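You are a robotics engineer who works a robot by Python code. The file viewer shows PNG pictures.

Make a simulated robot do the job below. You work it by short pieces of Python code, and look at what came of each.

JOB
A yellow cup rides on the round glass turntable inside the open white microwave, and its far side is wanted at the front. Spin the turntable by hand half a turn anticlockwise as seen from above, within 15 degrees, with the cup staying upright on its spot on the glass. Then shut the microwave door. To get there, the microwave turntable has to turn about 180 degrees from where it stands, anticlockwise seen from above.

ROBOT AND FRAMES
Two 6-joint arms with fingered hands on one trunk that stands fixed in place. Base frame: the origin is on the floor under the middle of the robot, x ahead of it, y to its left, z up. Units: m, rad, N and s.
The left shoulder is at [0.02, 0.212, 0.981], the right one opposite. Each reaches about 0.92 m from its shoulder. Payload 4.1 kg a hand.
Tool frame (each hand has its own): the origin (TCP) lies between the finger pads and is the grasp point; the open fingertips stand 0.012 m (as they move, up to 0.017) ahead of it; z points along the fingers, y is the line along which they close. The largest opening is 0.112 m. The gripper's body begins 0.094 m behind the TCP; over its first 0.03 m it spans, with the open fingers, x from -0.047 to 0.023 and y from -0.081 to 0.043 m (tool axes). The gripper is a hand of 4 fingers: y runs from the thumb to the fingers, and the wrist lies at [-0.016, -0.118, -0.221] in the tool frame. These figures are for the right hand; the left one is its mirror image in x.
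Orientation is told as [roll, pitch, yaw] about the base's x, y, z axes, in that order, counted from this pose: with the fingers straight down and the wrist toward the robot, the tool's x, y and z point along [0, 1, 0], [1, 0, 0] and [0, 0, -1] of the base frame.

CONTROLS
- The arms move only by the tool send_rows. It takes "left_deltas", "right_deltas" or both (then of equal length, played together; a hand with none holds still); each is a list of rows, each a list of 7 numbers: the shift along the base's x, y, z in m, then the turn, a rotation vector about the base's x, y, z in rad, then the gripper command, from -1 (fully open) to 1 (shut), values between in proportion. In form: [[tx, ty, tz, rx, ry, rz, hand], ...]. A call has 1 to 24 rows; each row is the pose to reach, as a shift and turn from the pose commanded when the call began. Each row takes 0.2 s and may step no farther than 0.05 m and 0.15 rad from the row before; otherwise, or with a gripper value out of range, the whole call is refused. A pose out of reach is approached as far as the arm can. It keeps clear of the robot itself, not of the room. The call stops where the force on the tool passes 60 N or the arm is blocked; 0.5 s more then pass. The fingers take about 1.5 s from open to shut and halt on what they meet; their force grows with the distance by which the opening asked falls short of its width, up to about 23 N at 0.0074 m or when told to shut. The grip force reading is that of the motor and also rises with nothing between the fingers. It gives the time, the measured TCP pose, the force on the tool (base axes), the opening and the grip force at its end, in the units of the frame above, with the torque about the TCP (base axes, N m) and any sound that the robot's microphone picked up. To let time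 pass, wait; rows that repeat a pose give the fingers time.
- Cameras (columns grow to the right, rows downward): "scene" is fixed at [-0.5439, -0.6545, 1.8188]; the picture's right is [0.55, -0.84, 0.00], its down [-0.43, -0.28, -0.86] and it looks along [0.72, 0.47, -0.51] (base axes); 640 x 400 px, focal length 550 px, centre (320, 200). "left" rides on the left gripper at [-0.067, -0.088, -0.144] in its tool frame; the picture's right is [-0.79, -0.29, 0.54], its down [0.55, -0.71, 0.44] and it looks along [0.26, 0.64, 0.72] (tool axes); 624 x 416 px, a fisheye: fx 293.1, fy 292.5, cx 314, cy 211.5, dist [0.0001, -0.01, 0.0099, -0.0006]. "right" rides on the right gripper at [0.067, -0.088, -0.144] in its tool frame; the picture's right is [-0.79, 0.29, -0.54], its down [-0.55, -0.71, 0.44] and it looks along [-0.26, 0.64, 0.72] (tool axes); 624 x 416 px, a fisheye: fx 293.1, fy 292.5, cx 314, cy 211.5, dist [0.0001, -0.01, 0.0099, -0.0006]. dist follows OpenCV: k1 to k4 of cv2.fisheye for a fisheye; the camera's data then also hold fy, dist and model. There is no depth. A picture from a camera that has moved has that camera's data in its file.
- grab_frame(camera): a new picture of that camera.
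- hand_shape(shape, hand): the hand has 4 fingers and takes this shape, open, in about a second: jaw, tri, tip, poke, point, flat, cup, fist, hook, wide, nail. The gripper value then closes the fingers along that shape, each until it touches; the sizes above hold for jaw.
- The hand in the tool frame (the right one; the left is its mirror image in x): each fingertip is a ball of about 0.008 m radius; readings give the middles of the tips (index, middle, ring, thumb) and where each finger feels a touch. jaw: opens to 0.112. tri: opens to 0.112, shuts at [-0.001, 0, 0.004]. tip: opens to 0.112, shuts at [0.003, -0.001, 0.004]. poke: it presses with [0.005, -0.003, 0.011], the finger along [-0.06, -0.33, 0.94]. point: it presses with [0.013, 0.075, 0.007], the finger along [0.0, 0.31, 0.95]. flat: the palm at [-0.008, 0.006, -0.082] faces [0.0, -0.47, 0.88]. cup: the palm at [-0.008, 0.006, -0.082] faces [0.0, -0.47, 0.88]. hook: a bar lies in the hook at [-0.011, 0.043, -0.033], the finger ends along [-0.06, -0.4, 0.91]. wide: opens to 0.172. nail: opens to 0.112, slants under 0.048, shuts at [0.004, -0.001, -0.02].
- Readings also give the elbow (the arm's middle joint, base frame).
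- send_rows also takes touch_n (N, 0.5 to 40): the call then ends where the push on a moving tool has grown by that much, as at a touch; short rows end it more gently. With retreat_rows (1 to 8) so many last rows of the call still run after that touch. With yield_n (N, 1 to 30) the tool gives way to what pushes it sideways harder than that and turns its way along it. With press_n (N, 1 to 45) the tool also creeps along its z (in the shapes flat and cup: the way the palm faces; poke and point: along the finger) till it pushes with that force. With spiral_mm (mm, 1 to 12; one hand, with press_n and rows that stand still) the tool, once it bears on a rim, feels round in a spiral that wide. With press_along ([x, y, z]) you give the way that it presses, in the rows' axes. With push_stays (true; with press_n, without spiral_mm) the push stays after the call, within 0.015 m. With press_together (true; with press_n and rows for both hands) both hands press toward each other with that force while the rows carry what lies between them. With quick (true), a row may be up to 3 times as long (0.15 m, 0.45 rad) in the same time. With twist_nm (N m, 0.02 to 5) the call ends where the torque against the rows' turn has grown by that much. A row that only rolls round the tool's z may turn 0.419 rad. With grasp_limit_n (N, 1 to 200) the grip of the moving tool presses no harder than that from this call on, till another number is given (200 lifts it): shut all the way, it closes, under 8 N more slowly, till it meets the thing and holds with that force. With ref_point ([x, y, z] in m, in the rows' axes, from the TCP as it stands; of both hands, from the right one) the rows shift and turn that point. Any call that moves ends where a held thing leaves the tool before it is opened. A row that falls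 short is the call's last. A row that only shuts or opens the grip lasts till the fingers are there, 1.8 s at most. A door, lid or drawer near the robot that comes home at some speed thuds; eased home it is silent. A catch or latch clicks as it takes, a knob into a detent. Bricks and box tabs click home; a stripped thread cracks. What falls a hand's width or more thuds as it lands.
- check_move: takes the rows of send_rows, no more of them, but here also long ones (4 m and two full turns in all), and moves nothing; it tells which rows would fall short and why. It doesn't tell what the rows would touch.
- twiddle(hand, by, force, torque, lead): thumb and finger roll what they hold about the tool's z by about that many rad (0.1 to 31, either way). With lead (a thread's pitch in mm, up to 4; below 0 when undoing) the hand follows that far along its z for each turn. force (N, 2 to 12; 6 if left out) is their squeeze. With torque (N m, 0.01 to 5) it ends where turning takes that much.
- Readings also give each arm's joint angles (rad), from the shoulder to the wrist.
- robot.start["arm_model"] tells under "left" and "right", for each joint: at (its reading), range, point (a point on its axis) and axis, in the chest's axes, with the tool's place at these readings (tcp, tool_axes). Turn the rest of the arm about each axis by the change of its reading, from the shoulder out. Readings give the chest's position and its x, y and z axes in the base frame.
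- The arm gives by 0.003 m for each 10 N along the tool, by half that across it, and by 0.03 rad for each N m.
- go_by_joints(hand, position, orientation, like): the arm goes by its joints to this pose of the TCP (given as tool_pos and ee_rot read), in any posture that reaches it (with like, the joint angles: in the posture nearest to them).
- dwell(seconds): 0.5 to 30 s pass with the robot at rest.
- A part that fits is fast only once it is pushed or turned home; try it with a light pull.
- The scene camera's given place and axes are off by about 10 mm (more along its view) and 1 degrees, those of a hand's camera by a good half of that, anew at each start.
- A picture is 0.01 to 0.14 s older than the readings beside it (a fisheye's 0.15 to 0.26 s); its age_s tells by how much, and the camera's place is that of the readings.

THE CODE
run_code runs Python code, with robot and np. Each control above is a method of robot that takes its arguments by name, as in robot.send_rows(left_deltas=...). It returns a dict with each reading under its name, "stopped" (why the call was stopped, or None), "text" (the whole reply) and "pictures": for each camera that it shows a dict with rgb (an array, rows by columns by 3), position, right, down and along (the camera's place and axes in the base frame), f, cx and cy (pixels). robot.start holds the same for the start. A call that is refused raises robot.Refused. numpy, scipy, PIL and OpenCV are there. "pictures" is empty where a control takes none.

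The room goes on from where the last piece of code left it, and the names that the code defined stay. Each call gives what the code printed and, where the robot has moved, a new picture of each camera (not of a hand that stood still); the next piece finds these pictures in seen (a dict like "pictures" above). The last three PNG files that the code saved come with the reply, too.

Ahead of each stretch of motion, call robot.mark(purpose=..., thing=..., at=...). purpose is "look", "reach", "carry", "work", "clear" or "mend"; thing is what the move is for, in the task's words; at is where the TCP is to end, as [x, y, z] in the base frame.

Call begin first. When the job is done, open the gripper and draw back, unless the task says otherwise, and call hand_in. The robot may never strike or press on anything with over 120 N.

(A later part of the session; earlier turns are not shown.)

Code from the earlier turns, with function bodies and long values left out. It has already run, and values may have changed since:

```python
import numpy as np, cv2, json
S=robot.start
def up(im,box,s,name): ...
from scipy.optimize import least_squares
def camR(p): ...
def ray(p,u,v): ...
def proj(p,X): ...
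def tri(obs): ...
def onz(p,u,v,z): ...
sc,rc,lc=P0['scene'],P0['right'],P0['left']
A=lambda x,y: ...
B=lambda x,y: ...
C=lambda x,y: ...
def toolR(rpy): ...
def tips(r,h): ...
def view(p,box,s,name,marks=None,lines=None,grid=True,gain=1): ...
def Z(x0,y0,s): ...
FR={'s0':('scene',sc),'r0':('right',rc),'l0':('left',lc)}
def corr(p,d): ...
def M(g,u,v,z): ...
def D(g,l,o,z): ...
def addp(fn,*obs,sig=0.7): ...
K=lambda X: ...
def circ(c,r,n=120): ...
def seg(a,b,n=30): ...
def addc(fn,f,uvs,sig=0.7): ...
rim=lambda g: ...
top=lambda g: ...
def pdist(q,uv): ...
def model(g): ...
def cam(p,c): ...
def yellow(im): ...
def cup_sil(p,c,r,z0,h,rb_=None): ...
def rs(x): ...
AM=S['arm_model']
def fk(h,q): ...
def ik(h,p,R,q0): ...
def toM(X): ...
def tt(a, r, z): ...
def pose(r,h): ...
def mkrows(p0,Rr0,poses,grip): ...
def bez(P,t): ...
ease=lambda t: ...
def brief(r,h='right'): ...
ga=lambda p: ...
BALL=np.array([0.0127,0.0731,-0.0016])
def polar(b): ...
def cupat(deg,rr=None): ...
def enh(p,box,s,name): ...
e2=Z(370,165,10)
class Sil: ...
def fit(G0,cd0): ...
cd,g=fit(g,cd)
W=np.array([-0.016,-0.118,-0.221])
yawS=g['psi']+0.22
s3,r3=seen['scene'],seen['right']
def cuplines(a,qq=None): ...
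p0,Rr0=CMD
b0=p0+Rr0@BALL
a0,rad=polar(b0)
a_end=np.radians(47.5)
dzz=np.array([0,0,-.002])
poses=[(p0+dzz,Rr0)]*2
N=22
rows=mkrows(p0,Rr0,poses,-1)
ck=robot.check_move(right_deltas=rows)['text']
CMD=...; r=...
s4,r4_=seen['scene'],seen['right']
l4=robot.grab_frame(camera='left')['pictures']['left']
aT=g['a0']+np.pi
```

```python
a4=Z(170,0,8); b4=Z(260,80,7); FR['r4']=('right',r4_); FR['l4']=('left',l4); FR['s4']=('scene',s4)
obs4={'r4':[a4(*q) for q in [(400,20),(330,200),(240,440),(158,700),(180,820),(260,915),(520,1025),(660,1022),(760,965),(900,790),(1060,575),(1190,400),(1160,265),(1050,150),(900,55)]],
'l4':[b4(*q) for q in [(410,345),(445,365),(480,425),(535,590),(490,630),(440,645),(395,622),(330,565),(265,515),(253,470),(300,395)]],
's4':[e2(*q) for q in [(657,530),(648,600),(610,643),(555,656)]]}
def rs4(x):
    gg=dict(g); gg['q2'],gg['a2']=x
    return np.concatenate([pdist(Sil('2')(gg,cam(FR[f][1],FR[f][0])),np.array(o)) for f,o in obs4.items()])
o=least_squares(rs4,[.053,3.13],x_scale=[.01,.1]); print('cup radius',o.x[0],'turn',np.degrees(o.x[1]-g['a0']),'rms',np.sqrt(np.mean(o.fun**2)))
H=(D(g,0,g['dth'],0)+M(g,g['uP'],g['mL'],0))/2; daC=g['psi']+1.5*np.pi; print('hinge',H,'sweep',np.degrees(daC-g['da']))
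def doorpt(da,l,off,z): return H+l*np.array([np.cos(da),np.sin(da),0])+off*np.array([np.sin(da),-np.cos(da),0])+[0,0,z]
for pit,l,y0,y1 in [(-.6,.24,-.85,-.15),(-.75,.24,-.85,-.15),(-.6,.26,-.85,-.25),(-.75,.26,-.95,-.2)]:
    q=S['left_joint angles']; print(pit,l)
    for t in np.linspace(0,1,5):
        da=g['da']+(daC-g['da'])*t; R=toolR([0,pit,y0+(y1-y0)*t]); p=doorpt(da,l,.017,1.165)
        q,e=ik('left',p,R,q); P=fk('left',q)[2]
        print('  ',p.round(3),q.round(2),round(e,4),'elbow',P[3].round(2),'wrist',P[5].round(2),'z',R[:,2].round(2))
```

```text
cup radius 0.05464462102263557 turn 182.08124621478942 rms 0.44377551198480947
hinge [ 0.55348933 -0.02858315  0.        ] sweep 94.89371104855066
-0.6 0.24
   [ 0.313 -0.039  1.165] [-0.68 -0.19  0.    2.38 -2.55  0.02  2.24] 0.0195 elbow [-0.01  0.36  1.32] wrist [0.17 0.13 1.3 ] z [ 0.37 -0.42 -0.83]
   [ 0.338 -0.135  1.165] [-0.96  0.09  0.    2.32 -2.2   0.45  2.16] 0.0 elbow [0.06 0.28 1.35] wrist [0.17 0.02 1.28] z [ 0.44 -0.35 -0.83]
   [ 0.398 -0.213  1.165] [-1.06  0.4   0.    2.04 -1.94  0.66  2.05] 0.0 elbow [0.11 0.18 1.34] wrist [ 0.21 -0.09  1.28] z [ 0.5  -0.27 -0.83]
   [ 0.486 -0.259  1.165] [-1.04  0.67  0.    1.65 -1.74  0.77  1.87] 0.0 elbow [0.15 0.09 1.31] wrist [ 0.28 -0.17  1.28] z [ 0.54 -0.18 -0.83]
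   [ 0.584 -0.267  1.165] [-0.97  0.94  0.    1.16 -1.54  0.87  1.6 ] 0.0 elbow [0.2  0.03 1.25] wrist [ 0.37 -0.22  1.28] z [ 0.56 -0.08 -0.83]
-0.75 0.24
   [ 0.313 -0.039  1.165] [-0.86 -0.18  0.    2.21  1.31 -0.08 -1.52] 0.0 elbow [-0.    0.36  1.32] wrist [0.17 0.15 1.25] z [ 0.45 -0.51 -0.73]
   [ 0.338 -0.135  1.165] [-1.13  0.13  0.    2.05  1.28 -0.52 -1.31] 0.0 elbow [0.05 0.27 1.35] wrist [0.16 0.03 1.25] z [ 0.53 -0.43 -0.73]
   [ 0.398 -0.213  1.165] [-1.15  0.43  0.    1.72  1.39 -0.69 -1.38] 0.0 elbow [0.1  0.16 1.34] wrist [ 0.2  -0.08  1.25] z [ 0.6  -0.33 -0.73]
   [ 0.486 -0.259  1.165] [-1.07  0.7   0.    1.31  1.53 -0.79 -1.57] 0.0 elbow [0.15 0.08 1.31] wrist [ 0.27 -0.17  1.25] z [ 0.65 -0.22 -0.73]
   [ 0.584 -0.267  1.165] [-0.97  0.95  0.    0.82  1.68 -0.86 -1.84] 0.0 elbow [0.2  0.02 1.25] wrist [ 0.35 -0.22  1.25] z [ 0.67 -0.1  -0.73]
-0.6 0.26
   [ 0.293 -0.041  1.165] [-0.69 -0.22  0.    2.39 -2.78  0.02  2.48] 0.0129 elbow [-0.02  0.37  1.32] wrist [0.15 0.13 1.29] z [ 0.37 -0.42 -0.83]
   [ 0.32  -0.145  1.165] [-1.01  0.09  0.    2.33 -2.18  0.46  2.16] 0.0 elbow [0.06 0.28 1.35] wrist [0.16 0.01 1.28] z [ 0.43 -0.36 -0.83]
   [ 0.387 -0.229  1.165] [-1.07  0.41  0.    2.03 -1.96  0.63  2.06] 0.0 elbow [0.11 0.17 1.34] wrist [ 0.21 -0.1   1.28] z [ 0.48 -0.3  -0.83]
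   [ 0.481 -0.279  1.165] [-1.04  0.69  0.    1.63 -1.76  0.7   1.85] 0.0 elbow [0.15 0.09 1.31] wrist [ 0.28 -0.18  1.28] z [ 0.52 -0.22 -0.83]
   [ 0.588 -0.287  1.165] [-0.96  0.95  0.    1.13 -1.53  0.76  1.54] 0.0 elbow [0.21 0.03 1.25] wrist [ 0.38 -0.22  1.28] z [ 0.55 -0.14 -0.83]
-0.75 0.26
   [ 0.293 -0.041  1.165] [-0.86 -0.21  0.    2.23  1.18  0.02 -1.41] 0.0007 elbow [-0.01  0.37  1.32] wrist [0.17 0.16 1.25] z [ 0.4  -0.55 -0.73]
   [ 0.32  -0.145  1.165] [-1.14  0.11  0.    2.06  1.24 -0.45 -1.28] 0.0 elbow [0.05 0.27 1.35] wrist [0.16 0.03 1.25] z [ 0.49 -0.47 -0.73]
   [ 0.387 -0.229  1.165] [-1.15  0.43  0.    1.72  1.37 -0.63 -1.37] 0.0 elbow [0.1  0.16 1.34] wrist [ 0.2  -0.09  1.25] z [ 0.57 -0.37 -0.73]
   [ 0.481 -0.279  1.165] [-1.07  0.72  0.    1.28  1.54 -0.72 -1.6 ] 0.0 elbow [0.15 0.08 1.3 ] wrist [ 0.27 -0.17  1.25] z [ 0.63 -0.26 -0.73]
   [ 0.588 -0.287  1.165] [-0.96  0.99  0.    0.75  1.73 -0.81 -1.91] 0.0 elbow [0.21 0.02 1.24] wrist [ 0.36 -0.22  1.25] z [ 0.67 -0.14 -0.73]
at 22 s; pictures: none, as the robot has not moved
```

```python
scc=cam(sc,'scene')
for uv in [(204,125),(178,97),(184,160),(150,213),(137,130)]:
    d=ray(scc,*uv); print(uv,(scc['position']+d*(0-scc['position'][1])/d[1]).round(3))
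FT=np.array([0.005,0.118,-0.023]); JT=np.array([0.011,0.008,0.004])
for nm,T,pa,pb,l,y0,y1 in [('flat',FT,0,-.15,.26,-.85,-.1),('flat',FT,0,0,.24,-1.0,-.15),('jaw',JT,-.25,-.6,.24,-.75,-.1),('jaw',JT,-.35,-.6,.22,-.7,-.1)]:
    q=S['left_joint angles']; print(nm,pa,pb,l)
    for t in np.linspace(0,1,5):
        da=g['da']+(daC-g['da'])*t; R=toolR([0,pa+(pb-pa)*t,y0+(y1-y0)*t]); p=doorpt(da,l,.009,1.17)-R@T
        q,e=ik('left',p,R,q); P=fk('left',q)[2]
        print('  ',p.round(3),q.round(2),round(e,4),'elbow',P[3].round(2),'wrist',P[5].round(2))
```

```text
(204, 125) [0.11  0.    1.441]
(178, 97) [0.06  0.    1.507]
(184, 160) [0.054 0.    1.398]
(150, 213) [-0.034  0.     1.339]
(137, 130) [-0.029  0.     1.482]
flat 0 -0.15 0.26
   [0.213 0.036 1.147] [-1.25 -0.24  0.    2.14 -0.4   0.99  0.51] 0.0 elbow [0.   0.39 1.31] wrist [0.15 0.14 1.37]
   [ 0.229 -0.084  1.143] [-1.36  0.07  0.    2.05 -0.64  0.9   0.98] 0.0 elbow [0.03 0.28 1.35] wrist [0.14 0.01 1.36]
   [ 0.288 -0.185  1.138] [-1.32  0.39  0.    1.78 -0.78  0.93  1.2 ] 0.0 elbow [0.06 0.16 1.35] wrist [ 0.18 -0.11  1.35]
   [ 0.378 -0.253  1.134] [-1.23  0.7   0.    1.37 -0.84  1.04  1.24] 0.0 elbow [0.11 0.06 1.31] wrist [ 0.25 -0.2   1.34]
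   [ 0.483 -0.279  1.13 ] [-1.12  1.06  0.    0.74 -0.85  1.26  1.11] 0.0 elbow [ 0.17 -0.02  1.23] wrist [ 0.34 -0.25  1.33]
flat 0 0 0.24
   [0.246 0.05  1.147] [-1.05 -0.2   0.    2.04 -0.22  0.96  0.08] 0.0 elbow [0.   0.37 1.32] wrist [0.2  0.16 1.37]
   [ 0.255 -0.061  1.147] [-1.23  0.05  0.    1.98 -0.48  0.89  0.63] 0.0 elbow [0.04 0.29 1.35] wrist [0.18 0.03 1.37]
   [ 0.303 -0.157  1.147] [-1.24  0.36  0.    1.71 -0.61  0.94  0.9 ] 0.0 elbow [0.07 0.18 1.35] wrist [ 0.21 -0.08  1.37]
   [ 0.381 -0.224  1.147] [-1.18  0.68  0.    1.27 -0.66  1.11  0.98] 0.0 elbow [0.12 0.08 1.32] wrist [ 0.28 -0.17  1.37]
   [ 0.475 -0.253  1.147] [-1.08  1.14  0.    0.36 -0.67  1.5   0.82] 0.0043 elbow [ 0.18 -0.04  1.2 ] wrist [ 0.36 -0.22  1.37]
jaw -0.25 -0.6 0.24
   [ 0.3   -0.049  1.172] [-1.14 -0.05  0.    2.12 -0.74  0.63  0.78] 0.0 elbow [0.03 0.33 1.34] wrist [0.19 0.08 1.36]
   [ 0.328 -0.146  1.171] [-1.19  0.2   0.    2.05 -1.18  0.64  1.36] 0.0 elbow [0.06 0.24 1.35] wrist [ 0.18 -0.03  1.34]
   [ 0.392 -0.224  1.17 ] [-1.17  0.47  0.    1.81 -1.39  0.74  1.61] 0.0 elbow [0.1  0.15 1.34] wrist [ 0.22 -0.13  1.32]
   [ 0.482 -0.269  1.17 ] [-1.1   0.74  0.    1.47 -1.46  0.85  1.64] 0.0 elbow [0.15 0.07 1.3 ] wrist [ 0.28 -0.2   1.3 ]
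   [ 0.582 -0.276  1.169] [-1.    1.    0.    1.04 -1.48  0.94  1.55] 0.0 elbow [0.2  0.01 1.24] wrist [ 0.36 -0.24  1.28]
jaw -0.35 -0.6 0.22
   [ 0.32  -0.047  1.171] [-1.07 -0.07  0.    2.23 -1.02  0.5   1.04] 0.0 elbow [0.02 0.33 1.34] wrist [0.19 0.09 1.34]
   [ 0.345 -0.136  1.17 ] [-1.13  0.17  0.    2.13 -1.42  0.61  1.57] 0.0 elbow [0.06 0.25 1.35] wrist [ 0.19 -0.02  1.33]
   [ 0.404 -0.208  1.17 ] [-1.13  0.44  0.    1.89 -1.53  0.74  1.73] 0.0 elbow [0.1  0.16 1.34] wrist [ 0.22 -0.11  1.31]
   [ 0.486 -0.25   1.169] [-1.07  0.69  0.    1.56 -1.55  0.84  1.73] 0.0 elbow [0.15 0.08 1.31] wrist [ 0.28 -0.18  1.3 ]
   [ 0.578 -0.256  1.169] [-0.99  0.92  0.    1.19 -1.54  0.92  1.63] 0.0 elbow [0.2  0.03 1.26] wrist [ 0.36 -0.22  1.28]
at 22 s; pictures: none, as the robot has not moved
```

```python
rcc,lcc=cam(rc,'right'),cam(lc,'left')
print('counter corner',toM(onz(scc,*A(1197,828),.912)).round(3))
print('wall foot',toM(onz(rcc,203,262,0.1)).round(3),toM(onz(rcc,218,380,0.1)).round(3))
for v in(-.66,-.70,-.74):
    d=ray(scc,600,168); o_=toM(scc['position'])[0]; dm=toM(d)[0]; print('steps top if v',v,(o_+dm*(v-o_[1])/dm[1]).round(3))
print('step',[ (toM(X).round(3),e) for X,e in [tri([(rcc,(293,355)),(lcc,C(1160,298))]),tri([(rcc,(360,355)),(lcc,C(1168,110))])]])
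# right hand out
pR=CMD[0].copy(); pR[2]=r['right_tool_pos'][2]-0.0005; RR=CMD[1]; b0=pR+RR@BALL
N=18; bE=np.array([0.41,-0.45,1.215]); up0=np.array([0,0,.014])
ctrl=[b0+up0,M(g,.50,-.40,1.0),M(g,.38,-.42,1.05),bE]
posR=[(pR+[0,0,.006],RR),(pR+up0,RR)]; q=r['right_joint angles']
for i in range(1,N-1):
    t=ease(i/(N-2)); R=toolR([0,0,-0.3*t**2]); b=bez(ctrl,t); posR.append((b-R@BALL,R))
    q,e=ik('right',*posR[-1],q); P=fk('right',q)[2]
    print(toM(b)[0].round(3),'back',toM(posR[-1][0]+R@[-.047,.043,-.11])[0].round(3),'wrist',P[5].round(3),q.round(2))
print('right cam',(posR[-1][0]+R@[.067,-.088,-.144]).round(3),'tip from hinge',np.hypot(*(bE-H)[:2]))
# left hand to the door's outer face
pL,RL=pose(r,'left'); LP=.225; pE=doorpt(g['da'],LP,.045,1.165); posL=[]; gr=[]; q=r['left_joint angles']
for i in range(1,N+1):
    t=ease(i/N); R=toolR([0,-.35*t,-.433+(-.7+.433)*t]); p=bez([pL,pL+[0,.03,0],pE+[0,.012,.05],pE],t); posL.append((p,R)); gr.append(min(-1+1.9*i/9,.9))
    q,e=ik('left',p,R,q)
    if i%3==0: print(p.round(3),round(gr[-1],2),q.round(2))
rowsR=mkrows(pR,RR,posR,-1); rowsL=mkrows(pL,RL,posL,gr)
print(robot.check_move(left_deltas=rowsL,right_deltas=rowsR)['text'])
```

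```text
counter corner [[ 0.581 -0.671  0.912]]
wall foot [[ 0.604 -0.687  0.1  ]] [[ 0.081 -0.653  0.1  ]]
steps top if v -0.66 [ 0.245 -0.66   1.407]
steps top if v -0.7 [ 0.51  -0.7    1.287]
steps top if v -0.74 [ 0.776 -0.74   1.168]
step [(array([[ 0.198, -0.583,  0.951]]), [array([-0.2, -0.3]), array([ 0.2, -0. ])]), (array([[ 0.193, -0.577,  1.111]]), [array([-0.8, -0.9]), array([ 0.7, -0.2])])]
[ 0.646 -0.42   0.983] back [ 0.605 -0.473  1.092] wrist [ 0.525 -0.314  1.203] [-0.06  0.53  0.    1.51 -0.65  0.54  0.41]
[ 0.633 -0.419  0.985] back [ 0.592 -0.471  1.093] wrist [ 0.512 -0.315  1.205] [-0.06  0.49  0.    1.57 -0.68  0.52  0.44]
[ 0.613 -0.417  0.988] back [ 0.571 -0.469  1.096] wrist [ 0.492 -0.316  1.208] [-0.06  0.43  0.    1.67 -0.72  0.49  0.49]
[ 0.586 -0.415  0.993] back [ 0.545 -0.467  1.101] wrist [ 0.465 -0.319  1.212] [-0.05  0.36  0.    1.78 -0.77  0.46  0.55]
[ 0.555 -0.414  1.   ] back [ 0.513 -0.466  1.108] wrist [ 0.434 -0.322  1.22 ] [-0.05  0.27  0.    1.89 -0.81  0.45  0.6 ]
[ 0.52  -0.414  1.01 ] back [ 0.478 -0.466  1.119] wrist [ 0.4   -0.328  1.23 ] [-0.05  0.17  0.    1.99 -0.83  0.45  0.62]
[ 0.485 -0.418  1.025] back [ 0.441 -0.469  1.133] wrist [ 0.365 -0.334  1.245] [-0.05  0.07  0.    2.06 -0.81  0.48  0.61]
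[ 0.45  -0.425  1.043] back [ 0.405 -0.475  1.152] wrist [ 0.333 -0.343  1.263] [-0.06 -0.03  0.    2.09 -0.76  0.54  0.57]
[ 0.418 -0.436  1.066] back [ 0.372 -0.484  1.175] wrist [ 0.303 -0.354  1.286] [-0.07 -0.12  0.    2.09 -0.7   0.62  0.52]
[ 0.39  -0.45   1.093] back [ 0.341 -0.496  1.201] wrist [ 0.277 -0.366  1.312] [-0.07 -0.19  0.    2.05 -0.64  0.73  0.47]
[ 0.365 -0.466  1.121] back [ 0.315 -0.51   1.23 ] wrist [ 0.257 -0.379  1.341] [-0.08 -0.24  0.    1.98 -0.6   0.84  0.42]
[ 0.346 -0.482  1.15 ] back [ 0.294 -0.525  1.258] wrist [ 0.241 -0.392  1.369] [-0.08 -0.27  0.    1.89 -0.57  0.95  0.38]
[ 0.331 -0.498  1.176] back [ 0.278 -0.539  1.284] wrist [ 0.23  -0.404  1.395] [-0.07 -0.28  0.    1.79 -0.56  1.04  0.35]
[ 0.321 -0.511  1.197] back [ 0.267 -0.55   1.305] wrist [ 0.224 -0.413  1.416] [-0.07 -0.28  0.    1.7  -0.55  1.12  0.32]
[ 0.315 -0.519  1.21 ] back [ 0.26  -0.557  1.319] wrist [ 0.22  -0.419  1.43 ] [-0.06 -0.27  0.    1.63 -0.54  1.16  0.3 ]
[ 0.313 -0.522  1.215] back [ 0.258 -0.56   1.323] wrist [ 0.219 -0.421  1.435] [-0.06 -0.26  0.    1.61 -0.54  1.18  0.3 ]
right cam [ 0.272 -0.351  1.357] tip from hinge 0.4451756412842533
[ 0.32  -0.018  1.277] -0.37 [-1.17  0.17  0.    1.42 -0.56  1.36  0.67]
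[ 0.321 -0.007  1.267] 0.27 [-1.16  0.08  0.    1.56 -0.58  1.23  0.67]
[ 3.23e-01 -1.00e-03  1.24e+00] 0.9 [-1.13 -0.02  0.    1.8  -0.63  1.01  0.68]
[ 0.324 -0.002  1.204] 0.9 [-1.08 -0.1   0.    2.04 -0.73  0.75  0.74]
[ 0.325 -0.007  1.175] 0.9 [-1.03 -0.14  0.    2.21 -0.86  0.55  0.84]
[ 0.325 -0.009  1.165] 0.9 [-1.   -0.15  0.    2.28 -0.94  0.47  0.91]
max step 0.0402 0.038 18
max step 0.0124 0.038 18
every row is in reach
left fingertips at the last pose, as now bent (base frame): [[0.363, -0.056, 1.184], [0.379, -0.039, 1.184], [0.393, -0.02, 1.188], [0.279, 0.031, 1.142]]
right fingertips at the last pose, as now bent (base frame): [[0.408, -0.45, 1.212], [0.309, -0.444, 1.261], [0.301, -0.458, 1.268], [0.374, -0.433, 1.241]]
at 22 s; pictures: scene
```

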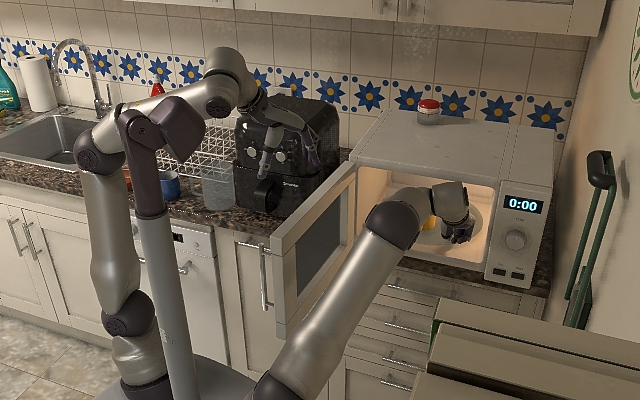

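```python
bE=np.array([0.42,-0.435,1.215])
ctrl=[b0+up0,M(g,.50,-.40,1.0),M(g,.38,-.42,1.05),bE]
posR=[(pR+[0,0,.006],RR),(pR+up0,RR)]
for i in range(1,N-1):
    t=ease(i/(N-2)); R=toolR([0,0,-0.3*t**2]); b=bez(ctrl,t); posR.append((b-R@BALL,R))
rowsR=mkrows(pR,RR,posR,-1)
robot.mark(purpose='clear',thing='glass turntable',at=[float(x) for x in posR[-1][0]])
r=robot.send_rows(right_deltas=rowsR); brief(r)
s5_=robot.grab_frame(camera='scene')['pictures']['scene']; r5=robot.grab_frame(camera='right')['pictures']['right']
aN=o.x[1]
view(cam(s5_,'scene'),(340,150,510,280),7,'a.png',None,[rim(g)]+cuplines(aN,o.x[0]),gain=1.2)
view(cam(r5,'right'),(0,0,360,260),3.5,'b.png',None,[rim(g)]+cuplines(aN,o.x[0]))
```

```text
max step 0.039 0.038 18
stopped: None
time_s: 25.6
right_tool_pos: [0.3423, -0.4261, 1.2095]
right_ee_rot: [-0.002, 0.002, -0.301]
right_contact_force: [-0.1, 0.1, -0.1]
right_torque: [0.01, 0.0, 0.02]
right_width: 0.1055
right_grip_force: 0.1
right_shape: point
right_fingertips: [[0.0132, 0.0719, -0.0009], [-0.0107, -0.0239, -0.0499], [-0.0273, -0.0281, -0.0566], [0.0185, 0.0336, -0.0303]]
right_joint angles: [-0.119, -0.262, 0.0, 1.649, -0.581, 1.178, 0.368]
right_elbow: [-0.0393, -0.3464, 1.3233]
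right joints allow a turn about the tool's z of: [1.571, -1.396]
at 26 s; pictures: scene, right, a.png, b.png
```

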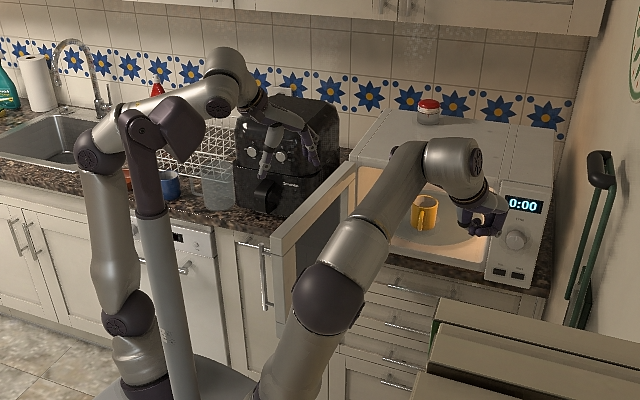

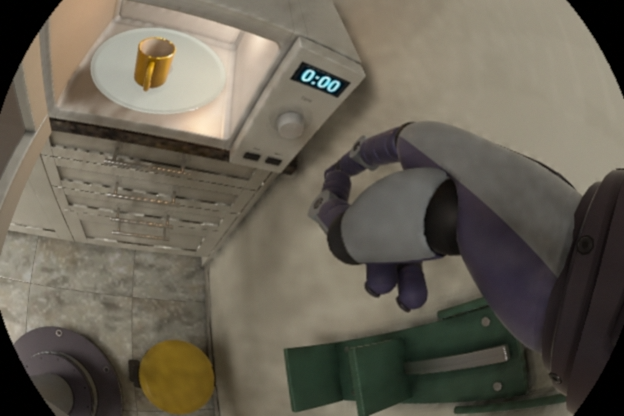

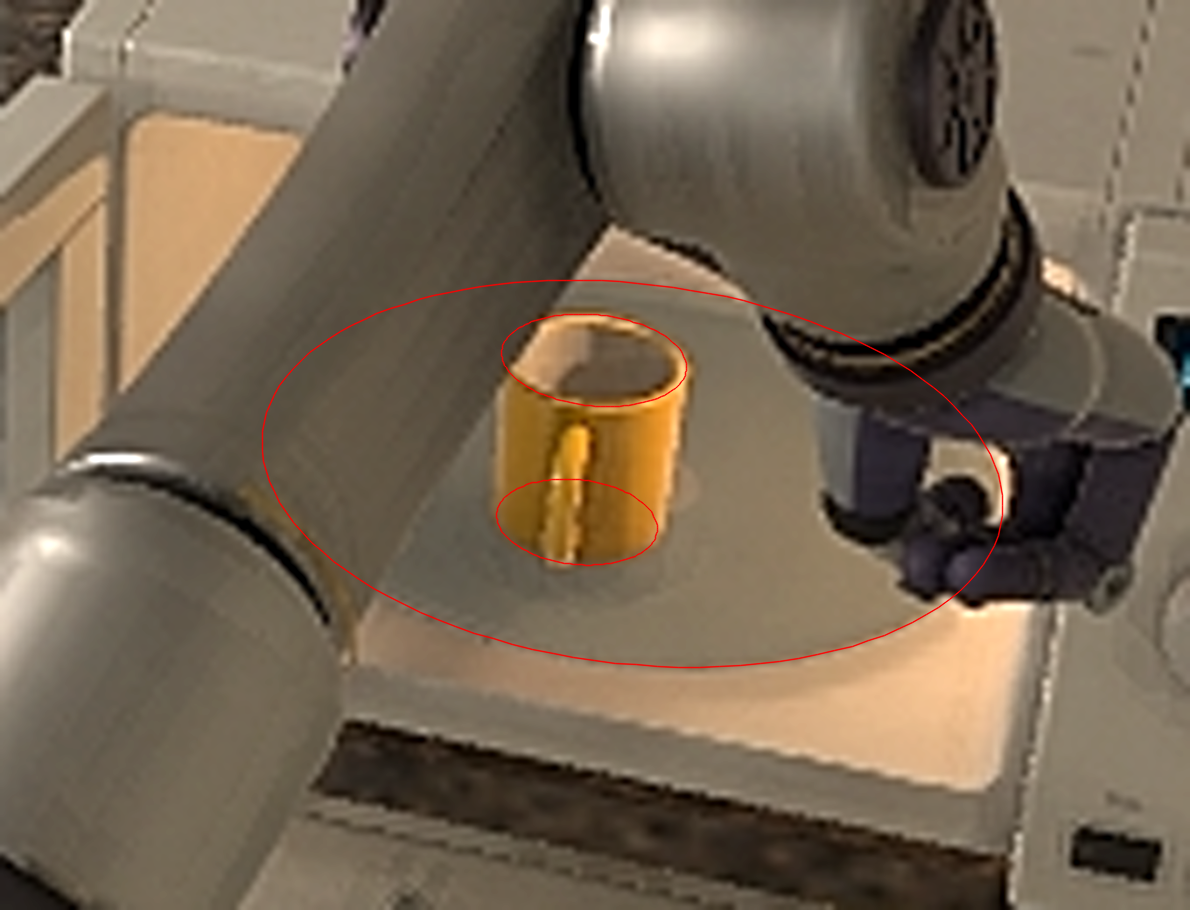

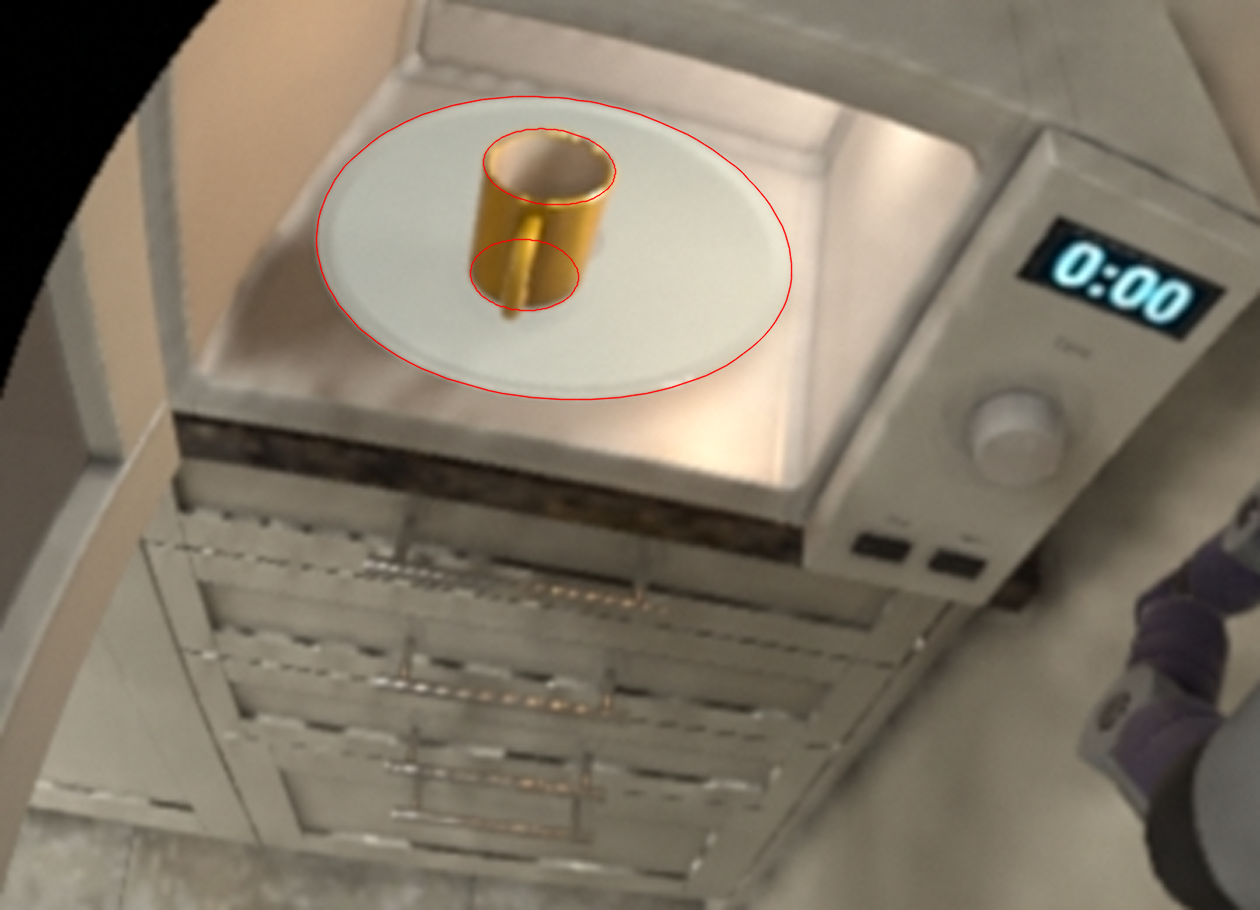

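```python
pL,RL=pose(r,'left'); N=14; posL=[]; gr=[]
for i in range(1,N+1):
    t=ease(i/N); R=toolR([0,-.35*t,-.433+(-.7+.433)*t]); p=bez([pL,pL+[0,.03,0],pE+[0,.012,.05],pE],t); posL.append((p,R)); gr.append(min(-1+1.9*i/8,.9))
rowsL=mkrows(pL,RL,posL,gr)
robot.mark(purpose='reach',thing='microwave door',at=[float(x) for x in pE])
r=robot.send_rows(left_deltas=rowsL); brief(r,'left'); CL=posL[-1]
s6=robot.grab_frame(camera='scene')['pictures']['scene']; l6=robot.grab_frame(camera='left')['pictures']['left']
view(cam(s6,'scene'),(130,60,400,340),4,'a.png',tips(r,'left'),model(g)[4:],gain=1.3)
view(cam(l6,'left'),(0,0,624,416),2,'b.png',tips(r,'left'),model(g)[4:])
```

```text
max step 0.0159 0.049 14
stopped: None
time_s: 28.6
left_tool_pos: [0.3254, -0.0078, 1.1656]
left_ee_rot: [-0.003, -0.344, -0.698]
left_contact_force: [0.5, 0.8, -0.2]
left_torque: [-0.03, 0.01, 0.05]
left_width: 0.0039
left_grip_force: 0.0
left_shape: jaw
left_fingertips: [[-0.0072, 0.0108, 0.0046], [0.0109, 0.0101, 0.005], [0.029, 0.0109, 0.0012], [-0.0003, -0.0118, 0.0032]]
left_joint angles: [-1.007, -0.154, 0.0, 2.271, -0.922, 0.482, 0.892]
left_elbow: [0.0095, 0.3536, 1.3258]
left joints allow a turn about the tool's z of: [0.0, -2.443]
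at 29 s; pictures: scene, left, a.png, b.png
```

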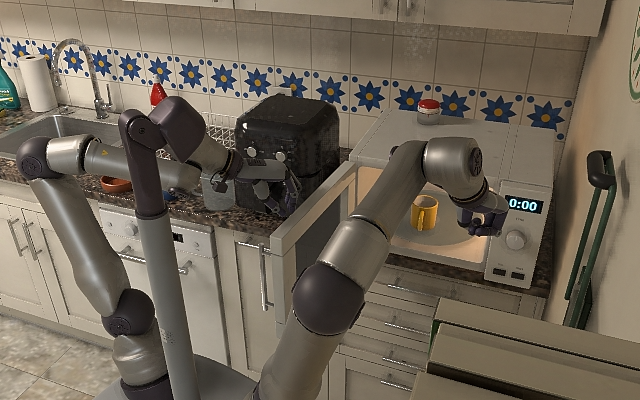

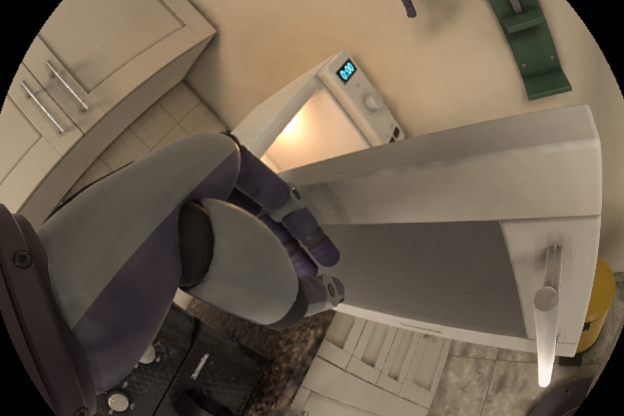

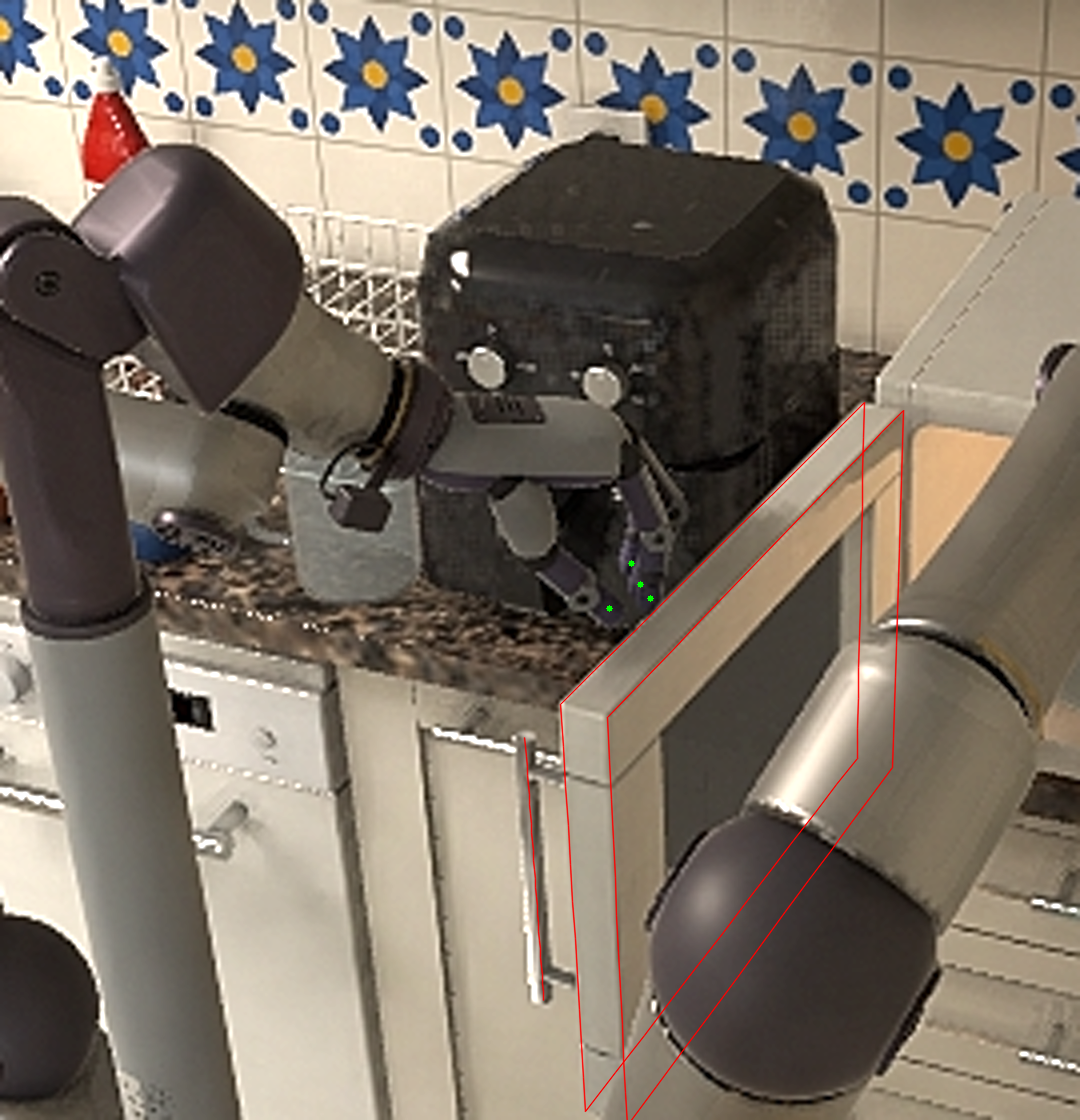

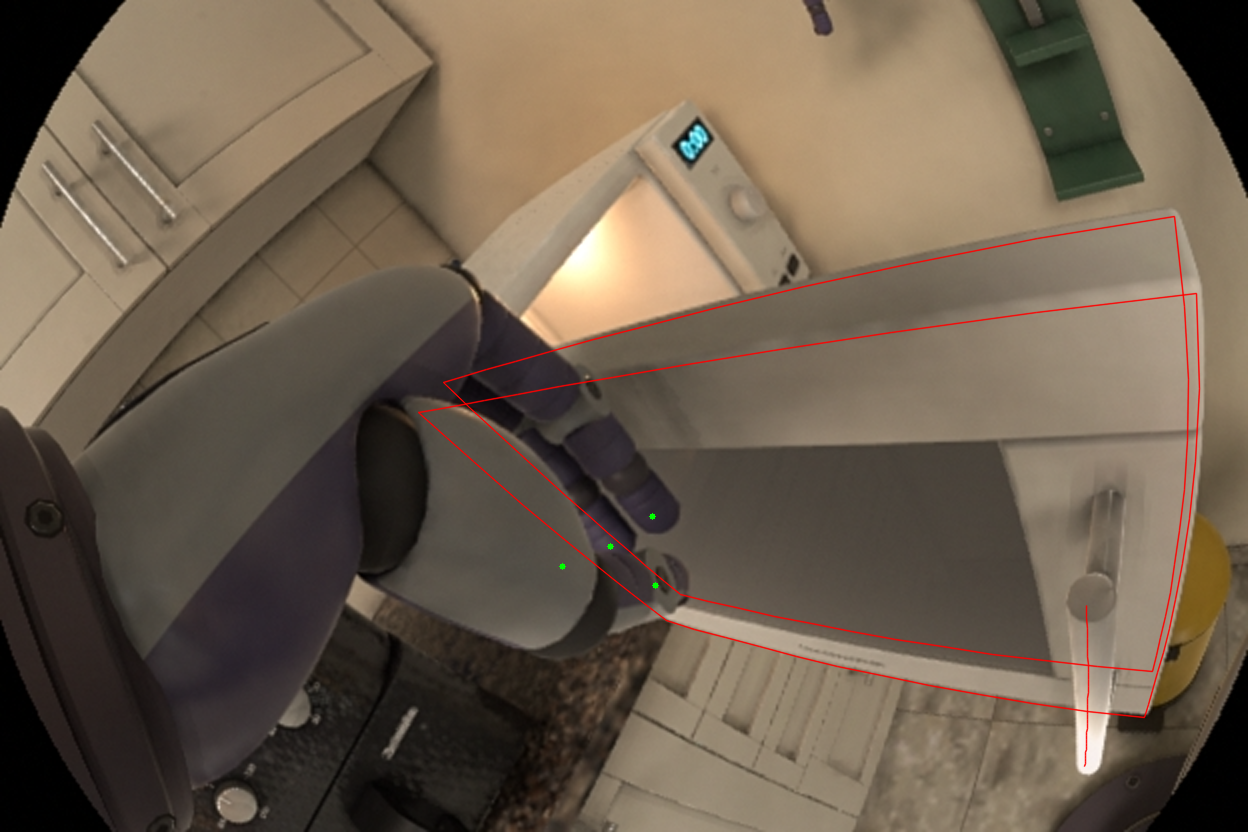

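```python
pL,RL=CL; N=24; posL=[]; q=r['left_joint angles']; dA=g['da']-0.02/LP; dB_=daC-0.09
off0=pL-doorpt(dA,LP,.025,1.165)
def prof(s,a=.25):
    v=1/(1-a)
    return v*s*s/(2*a) if s<a else 1-v*(1-s)**2/(2*a) if s>1-a else v*(s-a/2)
for i in range(1,N+1):
    t=prof(i/N); da=dA+(dB_-dA)*t; R=toolR([0,-.35-.27*t,-.7+.62*t]); p=doorpt(da,LP,.025,1.165)+off0*(1-t); posL.append((p,R))
    q,e=ik('left',p,R,q); _,_,P,Ts=fk('left',q)
    a5=Ts[4][:3,:3]@np.array(AM['left']['axis'][5]); fe=P[5]+.07*a5*(-1 if a5[2]>0 else 1)
    n=np.array([np.sin(da),-np.cos(da),0]); cm=p+R@[-.067,-.088,-.144]
    if i%3==0: print(p.round(3),q.round(2),round(e,4),'forearm end',fe.round(2),'off door',round((fe-H)@n,3),'cam',cm.round(2),round((cm-H)@n,3))
rowsL=mkrows(pL,RL,posL,.9)
ck=robot.check_move(left_deltas=rowsL)['text']; print(ck)
```

```text
[ 0.324 -0.025  1.165] [-1.03 -0.12  0.    2.29 -1.07  0.48  1.06] 0.0 forearm end [0.14 0.1  1.28] off door 0.166 cam [0.18 0.01 1.27] 0.069
[ 0.329 -0.071  1.165] [-1.08 -0.01  0.    2.28 -1.34  0.54  1.43] 0.0 forearm end [0.14 0.06 1.26] off door 0.209 cam [ 0.18 -0.05  1.26] 0.091
[ 0.349 -0.13   1.165] [-1.13  0.17  0.    2.18 -1.52  0.65  1.7 ] 0.0 forearm end [0.16 0.   1.25] off door 0.243 cam [ 0.19 -0.12  1.26] 0.117
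[ 0.385 -0.182  1.165] [-1.14  0.36  0.    2.01 -1.58  0.76  1.81] 0.0 forearm end [ 0.18 -0.06  1.24] off door 0.261 cam [ 0.23 -0.19  1.25] 0.142
[ 0.433 -0.221  1.165] [-1.12  0.54  0.    1.81 -1.6   0.84  1.84] 0.0 forearm end [ 0.21 -0.12  1.23] off door 0.268 cam [ 0.27 -0.24  1.24] 0.162
[ 0.491 -0.246  1.165] [-1.07  0.71  0.    1.58 -1.6   0.91  1.81] 0.0 forearm end [ 0.26 -0.17  1.22] off door 0.268 cam [ 0.33 -0.28  1.24] 0.179
[ 0.537 -0.254  1.165] [-1.03  0.83  0.    1.38 -1.6   0.96  1.77] 0.0 forearm end [ 0.3  -0.2   1.21] off door 0.263 cam [ 0.38 -0.3   1.23] 0.188
[ 0.553 -0.255  1.165] [-1.02  0.87  0.    1.31 -1.6   0.97  1.74] 0.0 forearm end [ 0.31 -0.21  1.21] off door 0.261 cam [ 0.39 -0.31  1.23] 0.19
max step 0.021 0.038 24
every row is in reach
left fingertips at the last pose, as now bent (base frame): [[0.564, -0.261, 1.168], [0.565, -0.243, 1.168], [0.565, -0.225, 1.172], [0.546, -0.253, 1.156]]
at 29 s; pictures: scene
```

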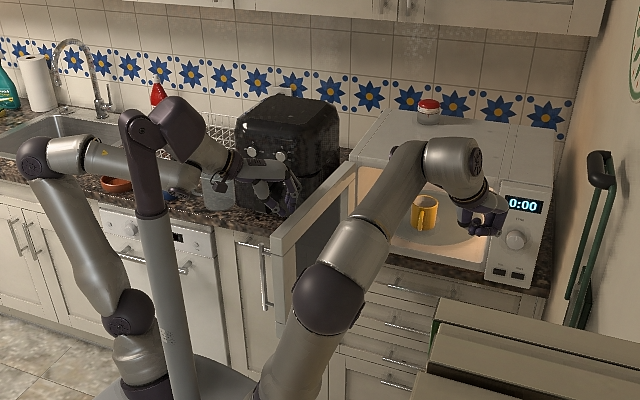

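```python
robot.mark(purpose='work',thing='microwave door',at=[float(x) for x in posL[-1][0]])
r=robot.send_rows(left_deltas=rowsL); brief(r,'left'); CL=posL[-1]
print(toM(tips(r,'left')).round(4), g['uP'])
```

```text
stopped: None
time_s: 33.7
left_tool_pos: [0.5519, -0.2547, 1.1658]
left_ee_rot: [-0.001, -0.624, -0.081]
left_contact_force: [-0.2, -0.8, 0.2]
left_torque: [0.0, 0.0, -0.04]
left_width: 0.0045
left_grip_force: 0.0
left_shape: jaw
left_fingertips: [[-0.0072, 0.0108, 0.0046], [0.0113, 0.0109, 0.0039], [0.029, 0.0109, 0.0012], [-0.0003, -0.0118, 0.0032]]
left_joint angles: [-1.019, 0.866, 0.0, 1.328, -1.604, 0.972, 1.754]
left_elbow: [0.1786, 0.0404, 1.2704]
left joints allow a turn about the tool's z of: [0.698, -0.524]
[[ 0.4999 -0.3686  1.1684]
 [ 0.5047 -0.3507  1.169 ]
 [ 0.508  -0.3333  1.1712]
 [ 0.4833 -0.3567  1.1563]] 0.5376314664511344
at 34 s; pictures: scene, left
```

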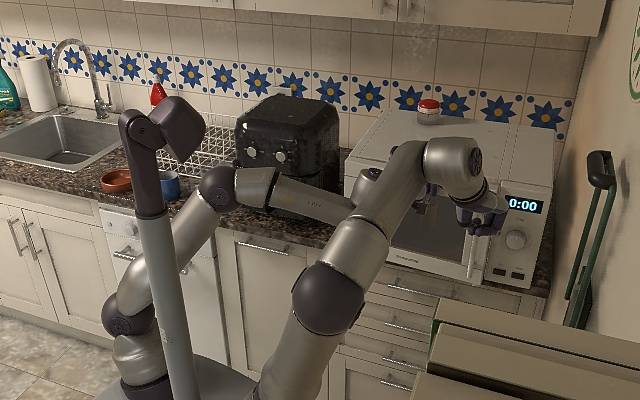

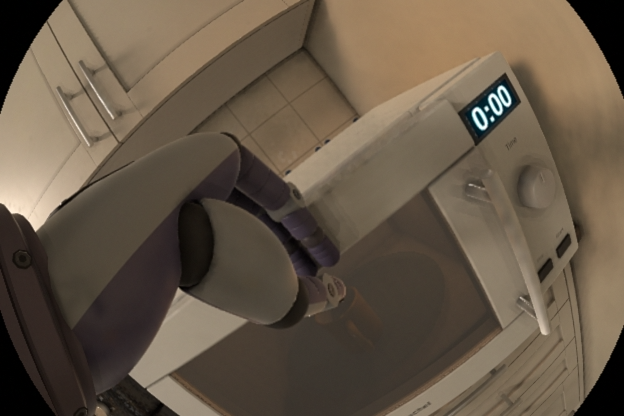

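```python
def doorlines(da):
    def Dd(l,o,z): return doorpt(da,l,o,z)
    def loop(P): return np.vstack([seg(P[i],P[(i+1)%len(P)],12) for i in range(len(P))])
    L=[loop([Dd(l,o,z) for l,z in [(0,g['dzB']),(g['dl'],g['dzB']),(g['dl'],g['dzT']),(0,g['dzT'])]]) for o in (0,)]
    L.append(seg(Dd(g['hl'],g['ho']-g['dth'],g['hzT']),Dd(g['hl'],g['ho']-g['dth'],g['hzB']))); return L
r7=robot.grab_frame(camera='right')['pictures']['right']; l7=robot.grab_frame(camera='left')['pictures']['left']
view(cam(r7,'right'),(0,0,380,240),3.5,'a.png',None,doorlines(daC)+[model(g)[3]],gain=1.3)
view(cam(l7,'left'),(240,30,600,400),3,'b.png',None,doorlines(daC)+[model(g)[3]],gain=1.3)
```

```text
at 34 s; pictures: a.png, b.png
```

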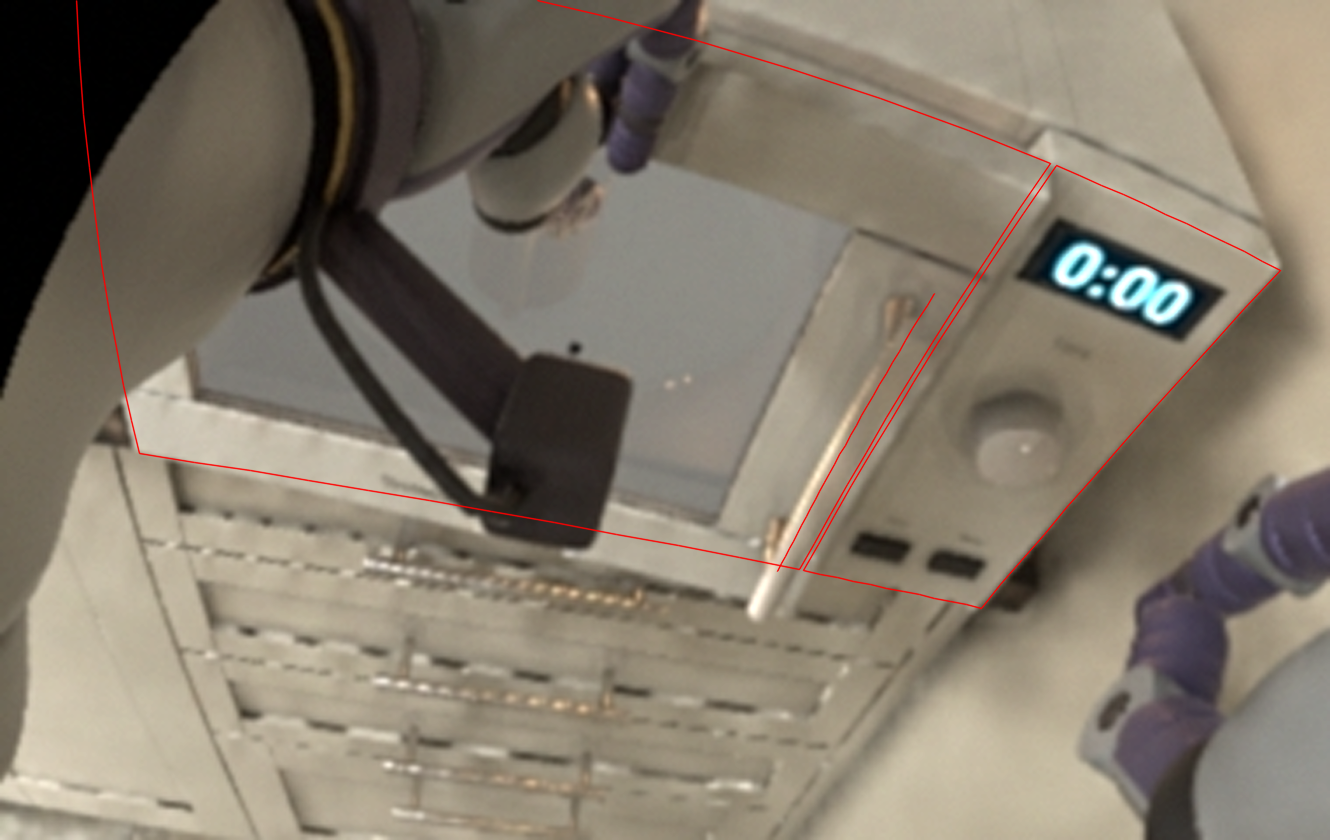

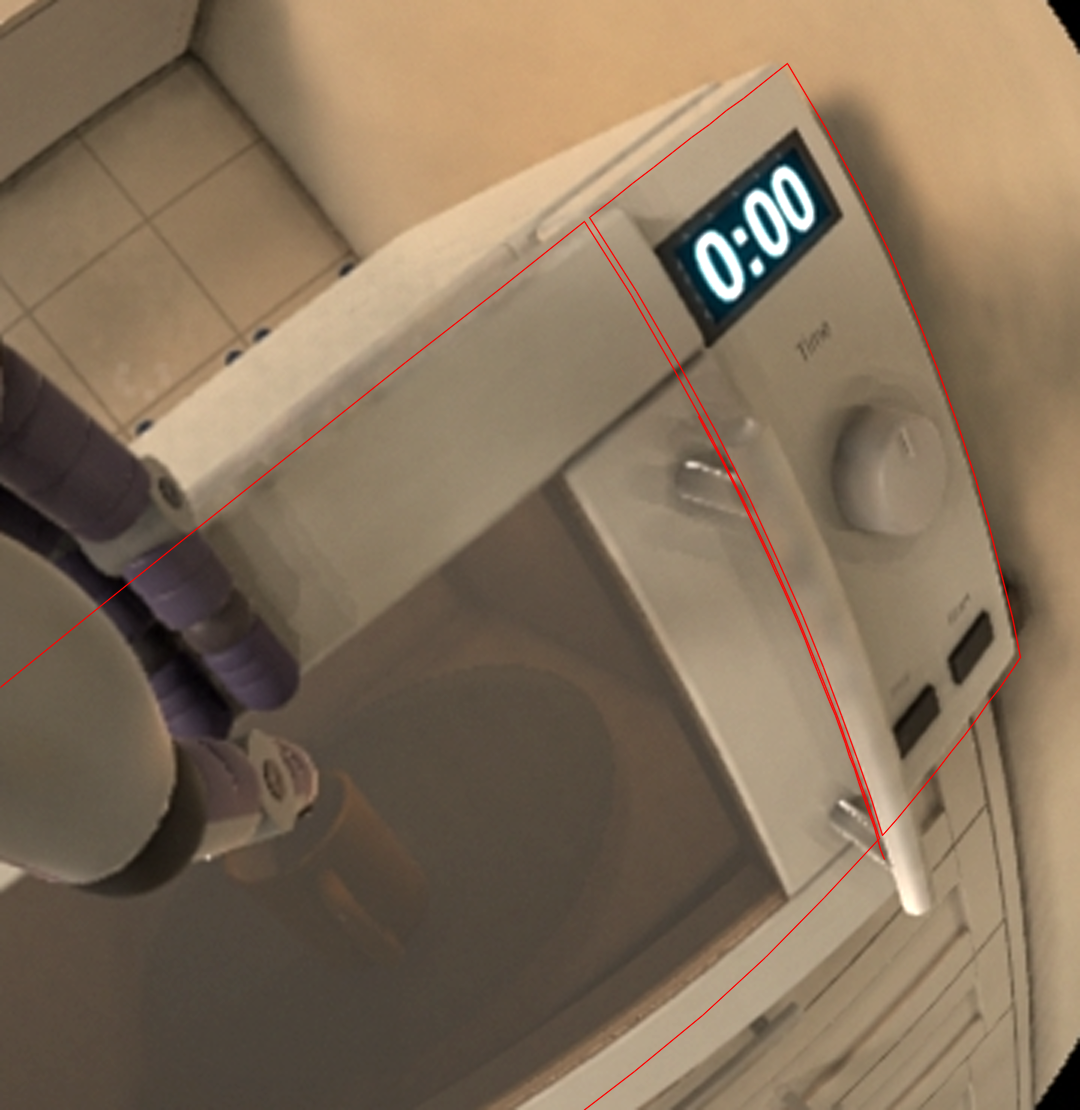

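```python
nrm=np.array([np.cos(g['psi']-.03),np.sin(g['psi']-.03),0])
ds=[.003,.006,.009,.0115]+[.0115+.0015*i for i in range(1,14)]
robot.mark(purpose='work',thing='microwave door',at=[float(x) for x in CL[0]+nrm*.021])
r=robot.send_rows(left_deltas=[[float(x) for x in nrm*d]+[0,0,0,.9] for d in ds],touch_n=14); brief(r,'left')
print(toM(tips(r,'left')).round(4))
r8=robot.grab_frame(camera='right')['pictures']['right']; l8=robot.grab_frame(camera='left')['pictures']['left']
view(cam(r8,'right'),(0,0,380,240),3.5,'a.png',None,doorlines(daC)+[model(g)[3]],gain=1.3)
view(cam(l8,'left'),(240,30,600,400),3,'b.png',None,None,gain=1.3)
```

```text
stopped: stopped in row 14 (left hand): the force on the tool changed by as much as was asked; the commanded pose now lies on the row's line, as far along as the tool got
time_s: 37.1
left_tool_pos: [0.5704, -0.2509, 1.1667]
left_ee_rot: [0.002, -0.639, -0.079]
left_contact_force: [-8.4, -2.5, 0.1]
left_torque: [0.04, -0.22, 0.18]
left_width: 0.0043
left_grip_force: 0.0
left_shape: jaw
left_fingertips: [[-0.0072, 0.0108, 0.0046], [0.0109, 0.012, 0.0052], [0.0292, 0.0115, -0.0001], [-0.0003, -0.0118, 0.0032]]
left_touch: [-, [0.0127, 0.0373, -0.0113], [0.0334, 0.0313, -0.0136], -]
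left_joint angles: [-0.993, 0.894, 0.0, 1.276, -1.621, 0.956, 1.735]
left_elbow: [0.1896, 0.0337, 1.2624]
left joints allow a turn about the tool's z of: [0.698, -0.524]
heard: click
stopped in row 14 (left hand): the force on the tool changed by as much as was asked; the commanded pose now lies on the row's line, as far along as the tool got
[[ 0.5187 -0.3685  1.1694]
 [ 0.5249 -0.3514  1.1697]
 [ 0.5265 -0.3329  1.1737]
 [ 0.5024 -0.3567  1.1571]]
at 37 s; pictures: scene, left, a.png, b.png
```

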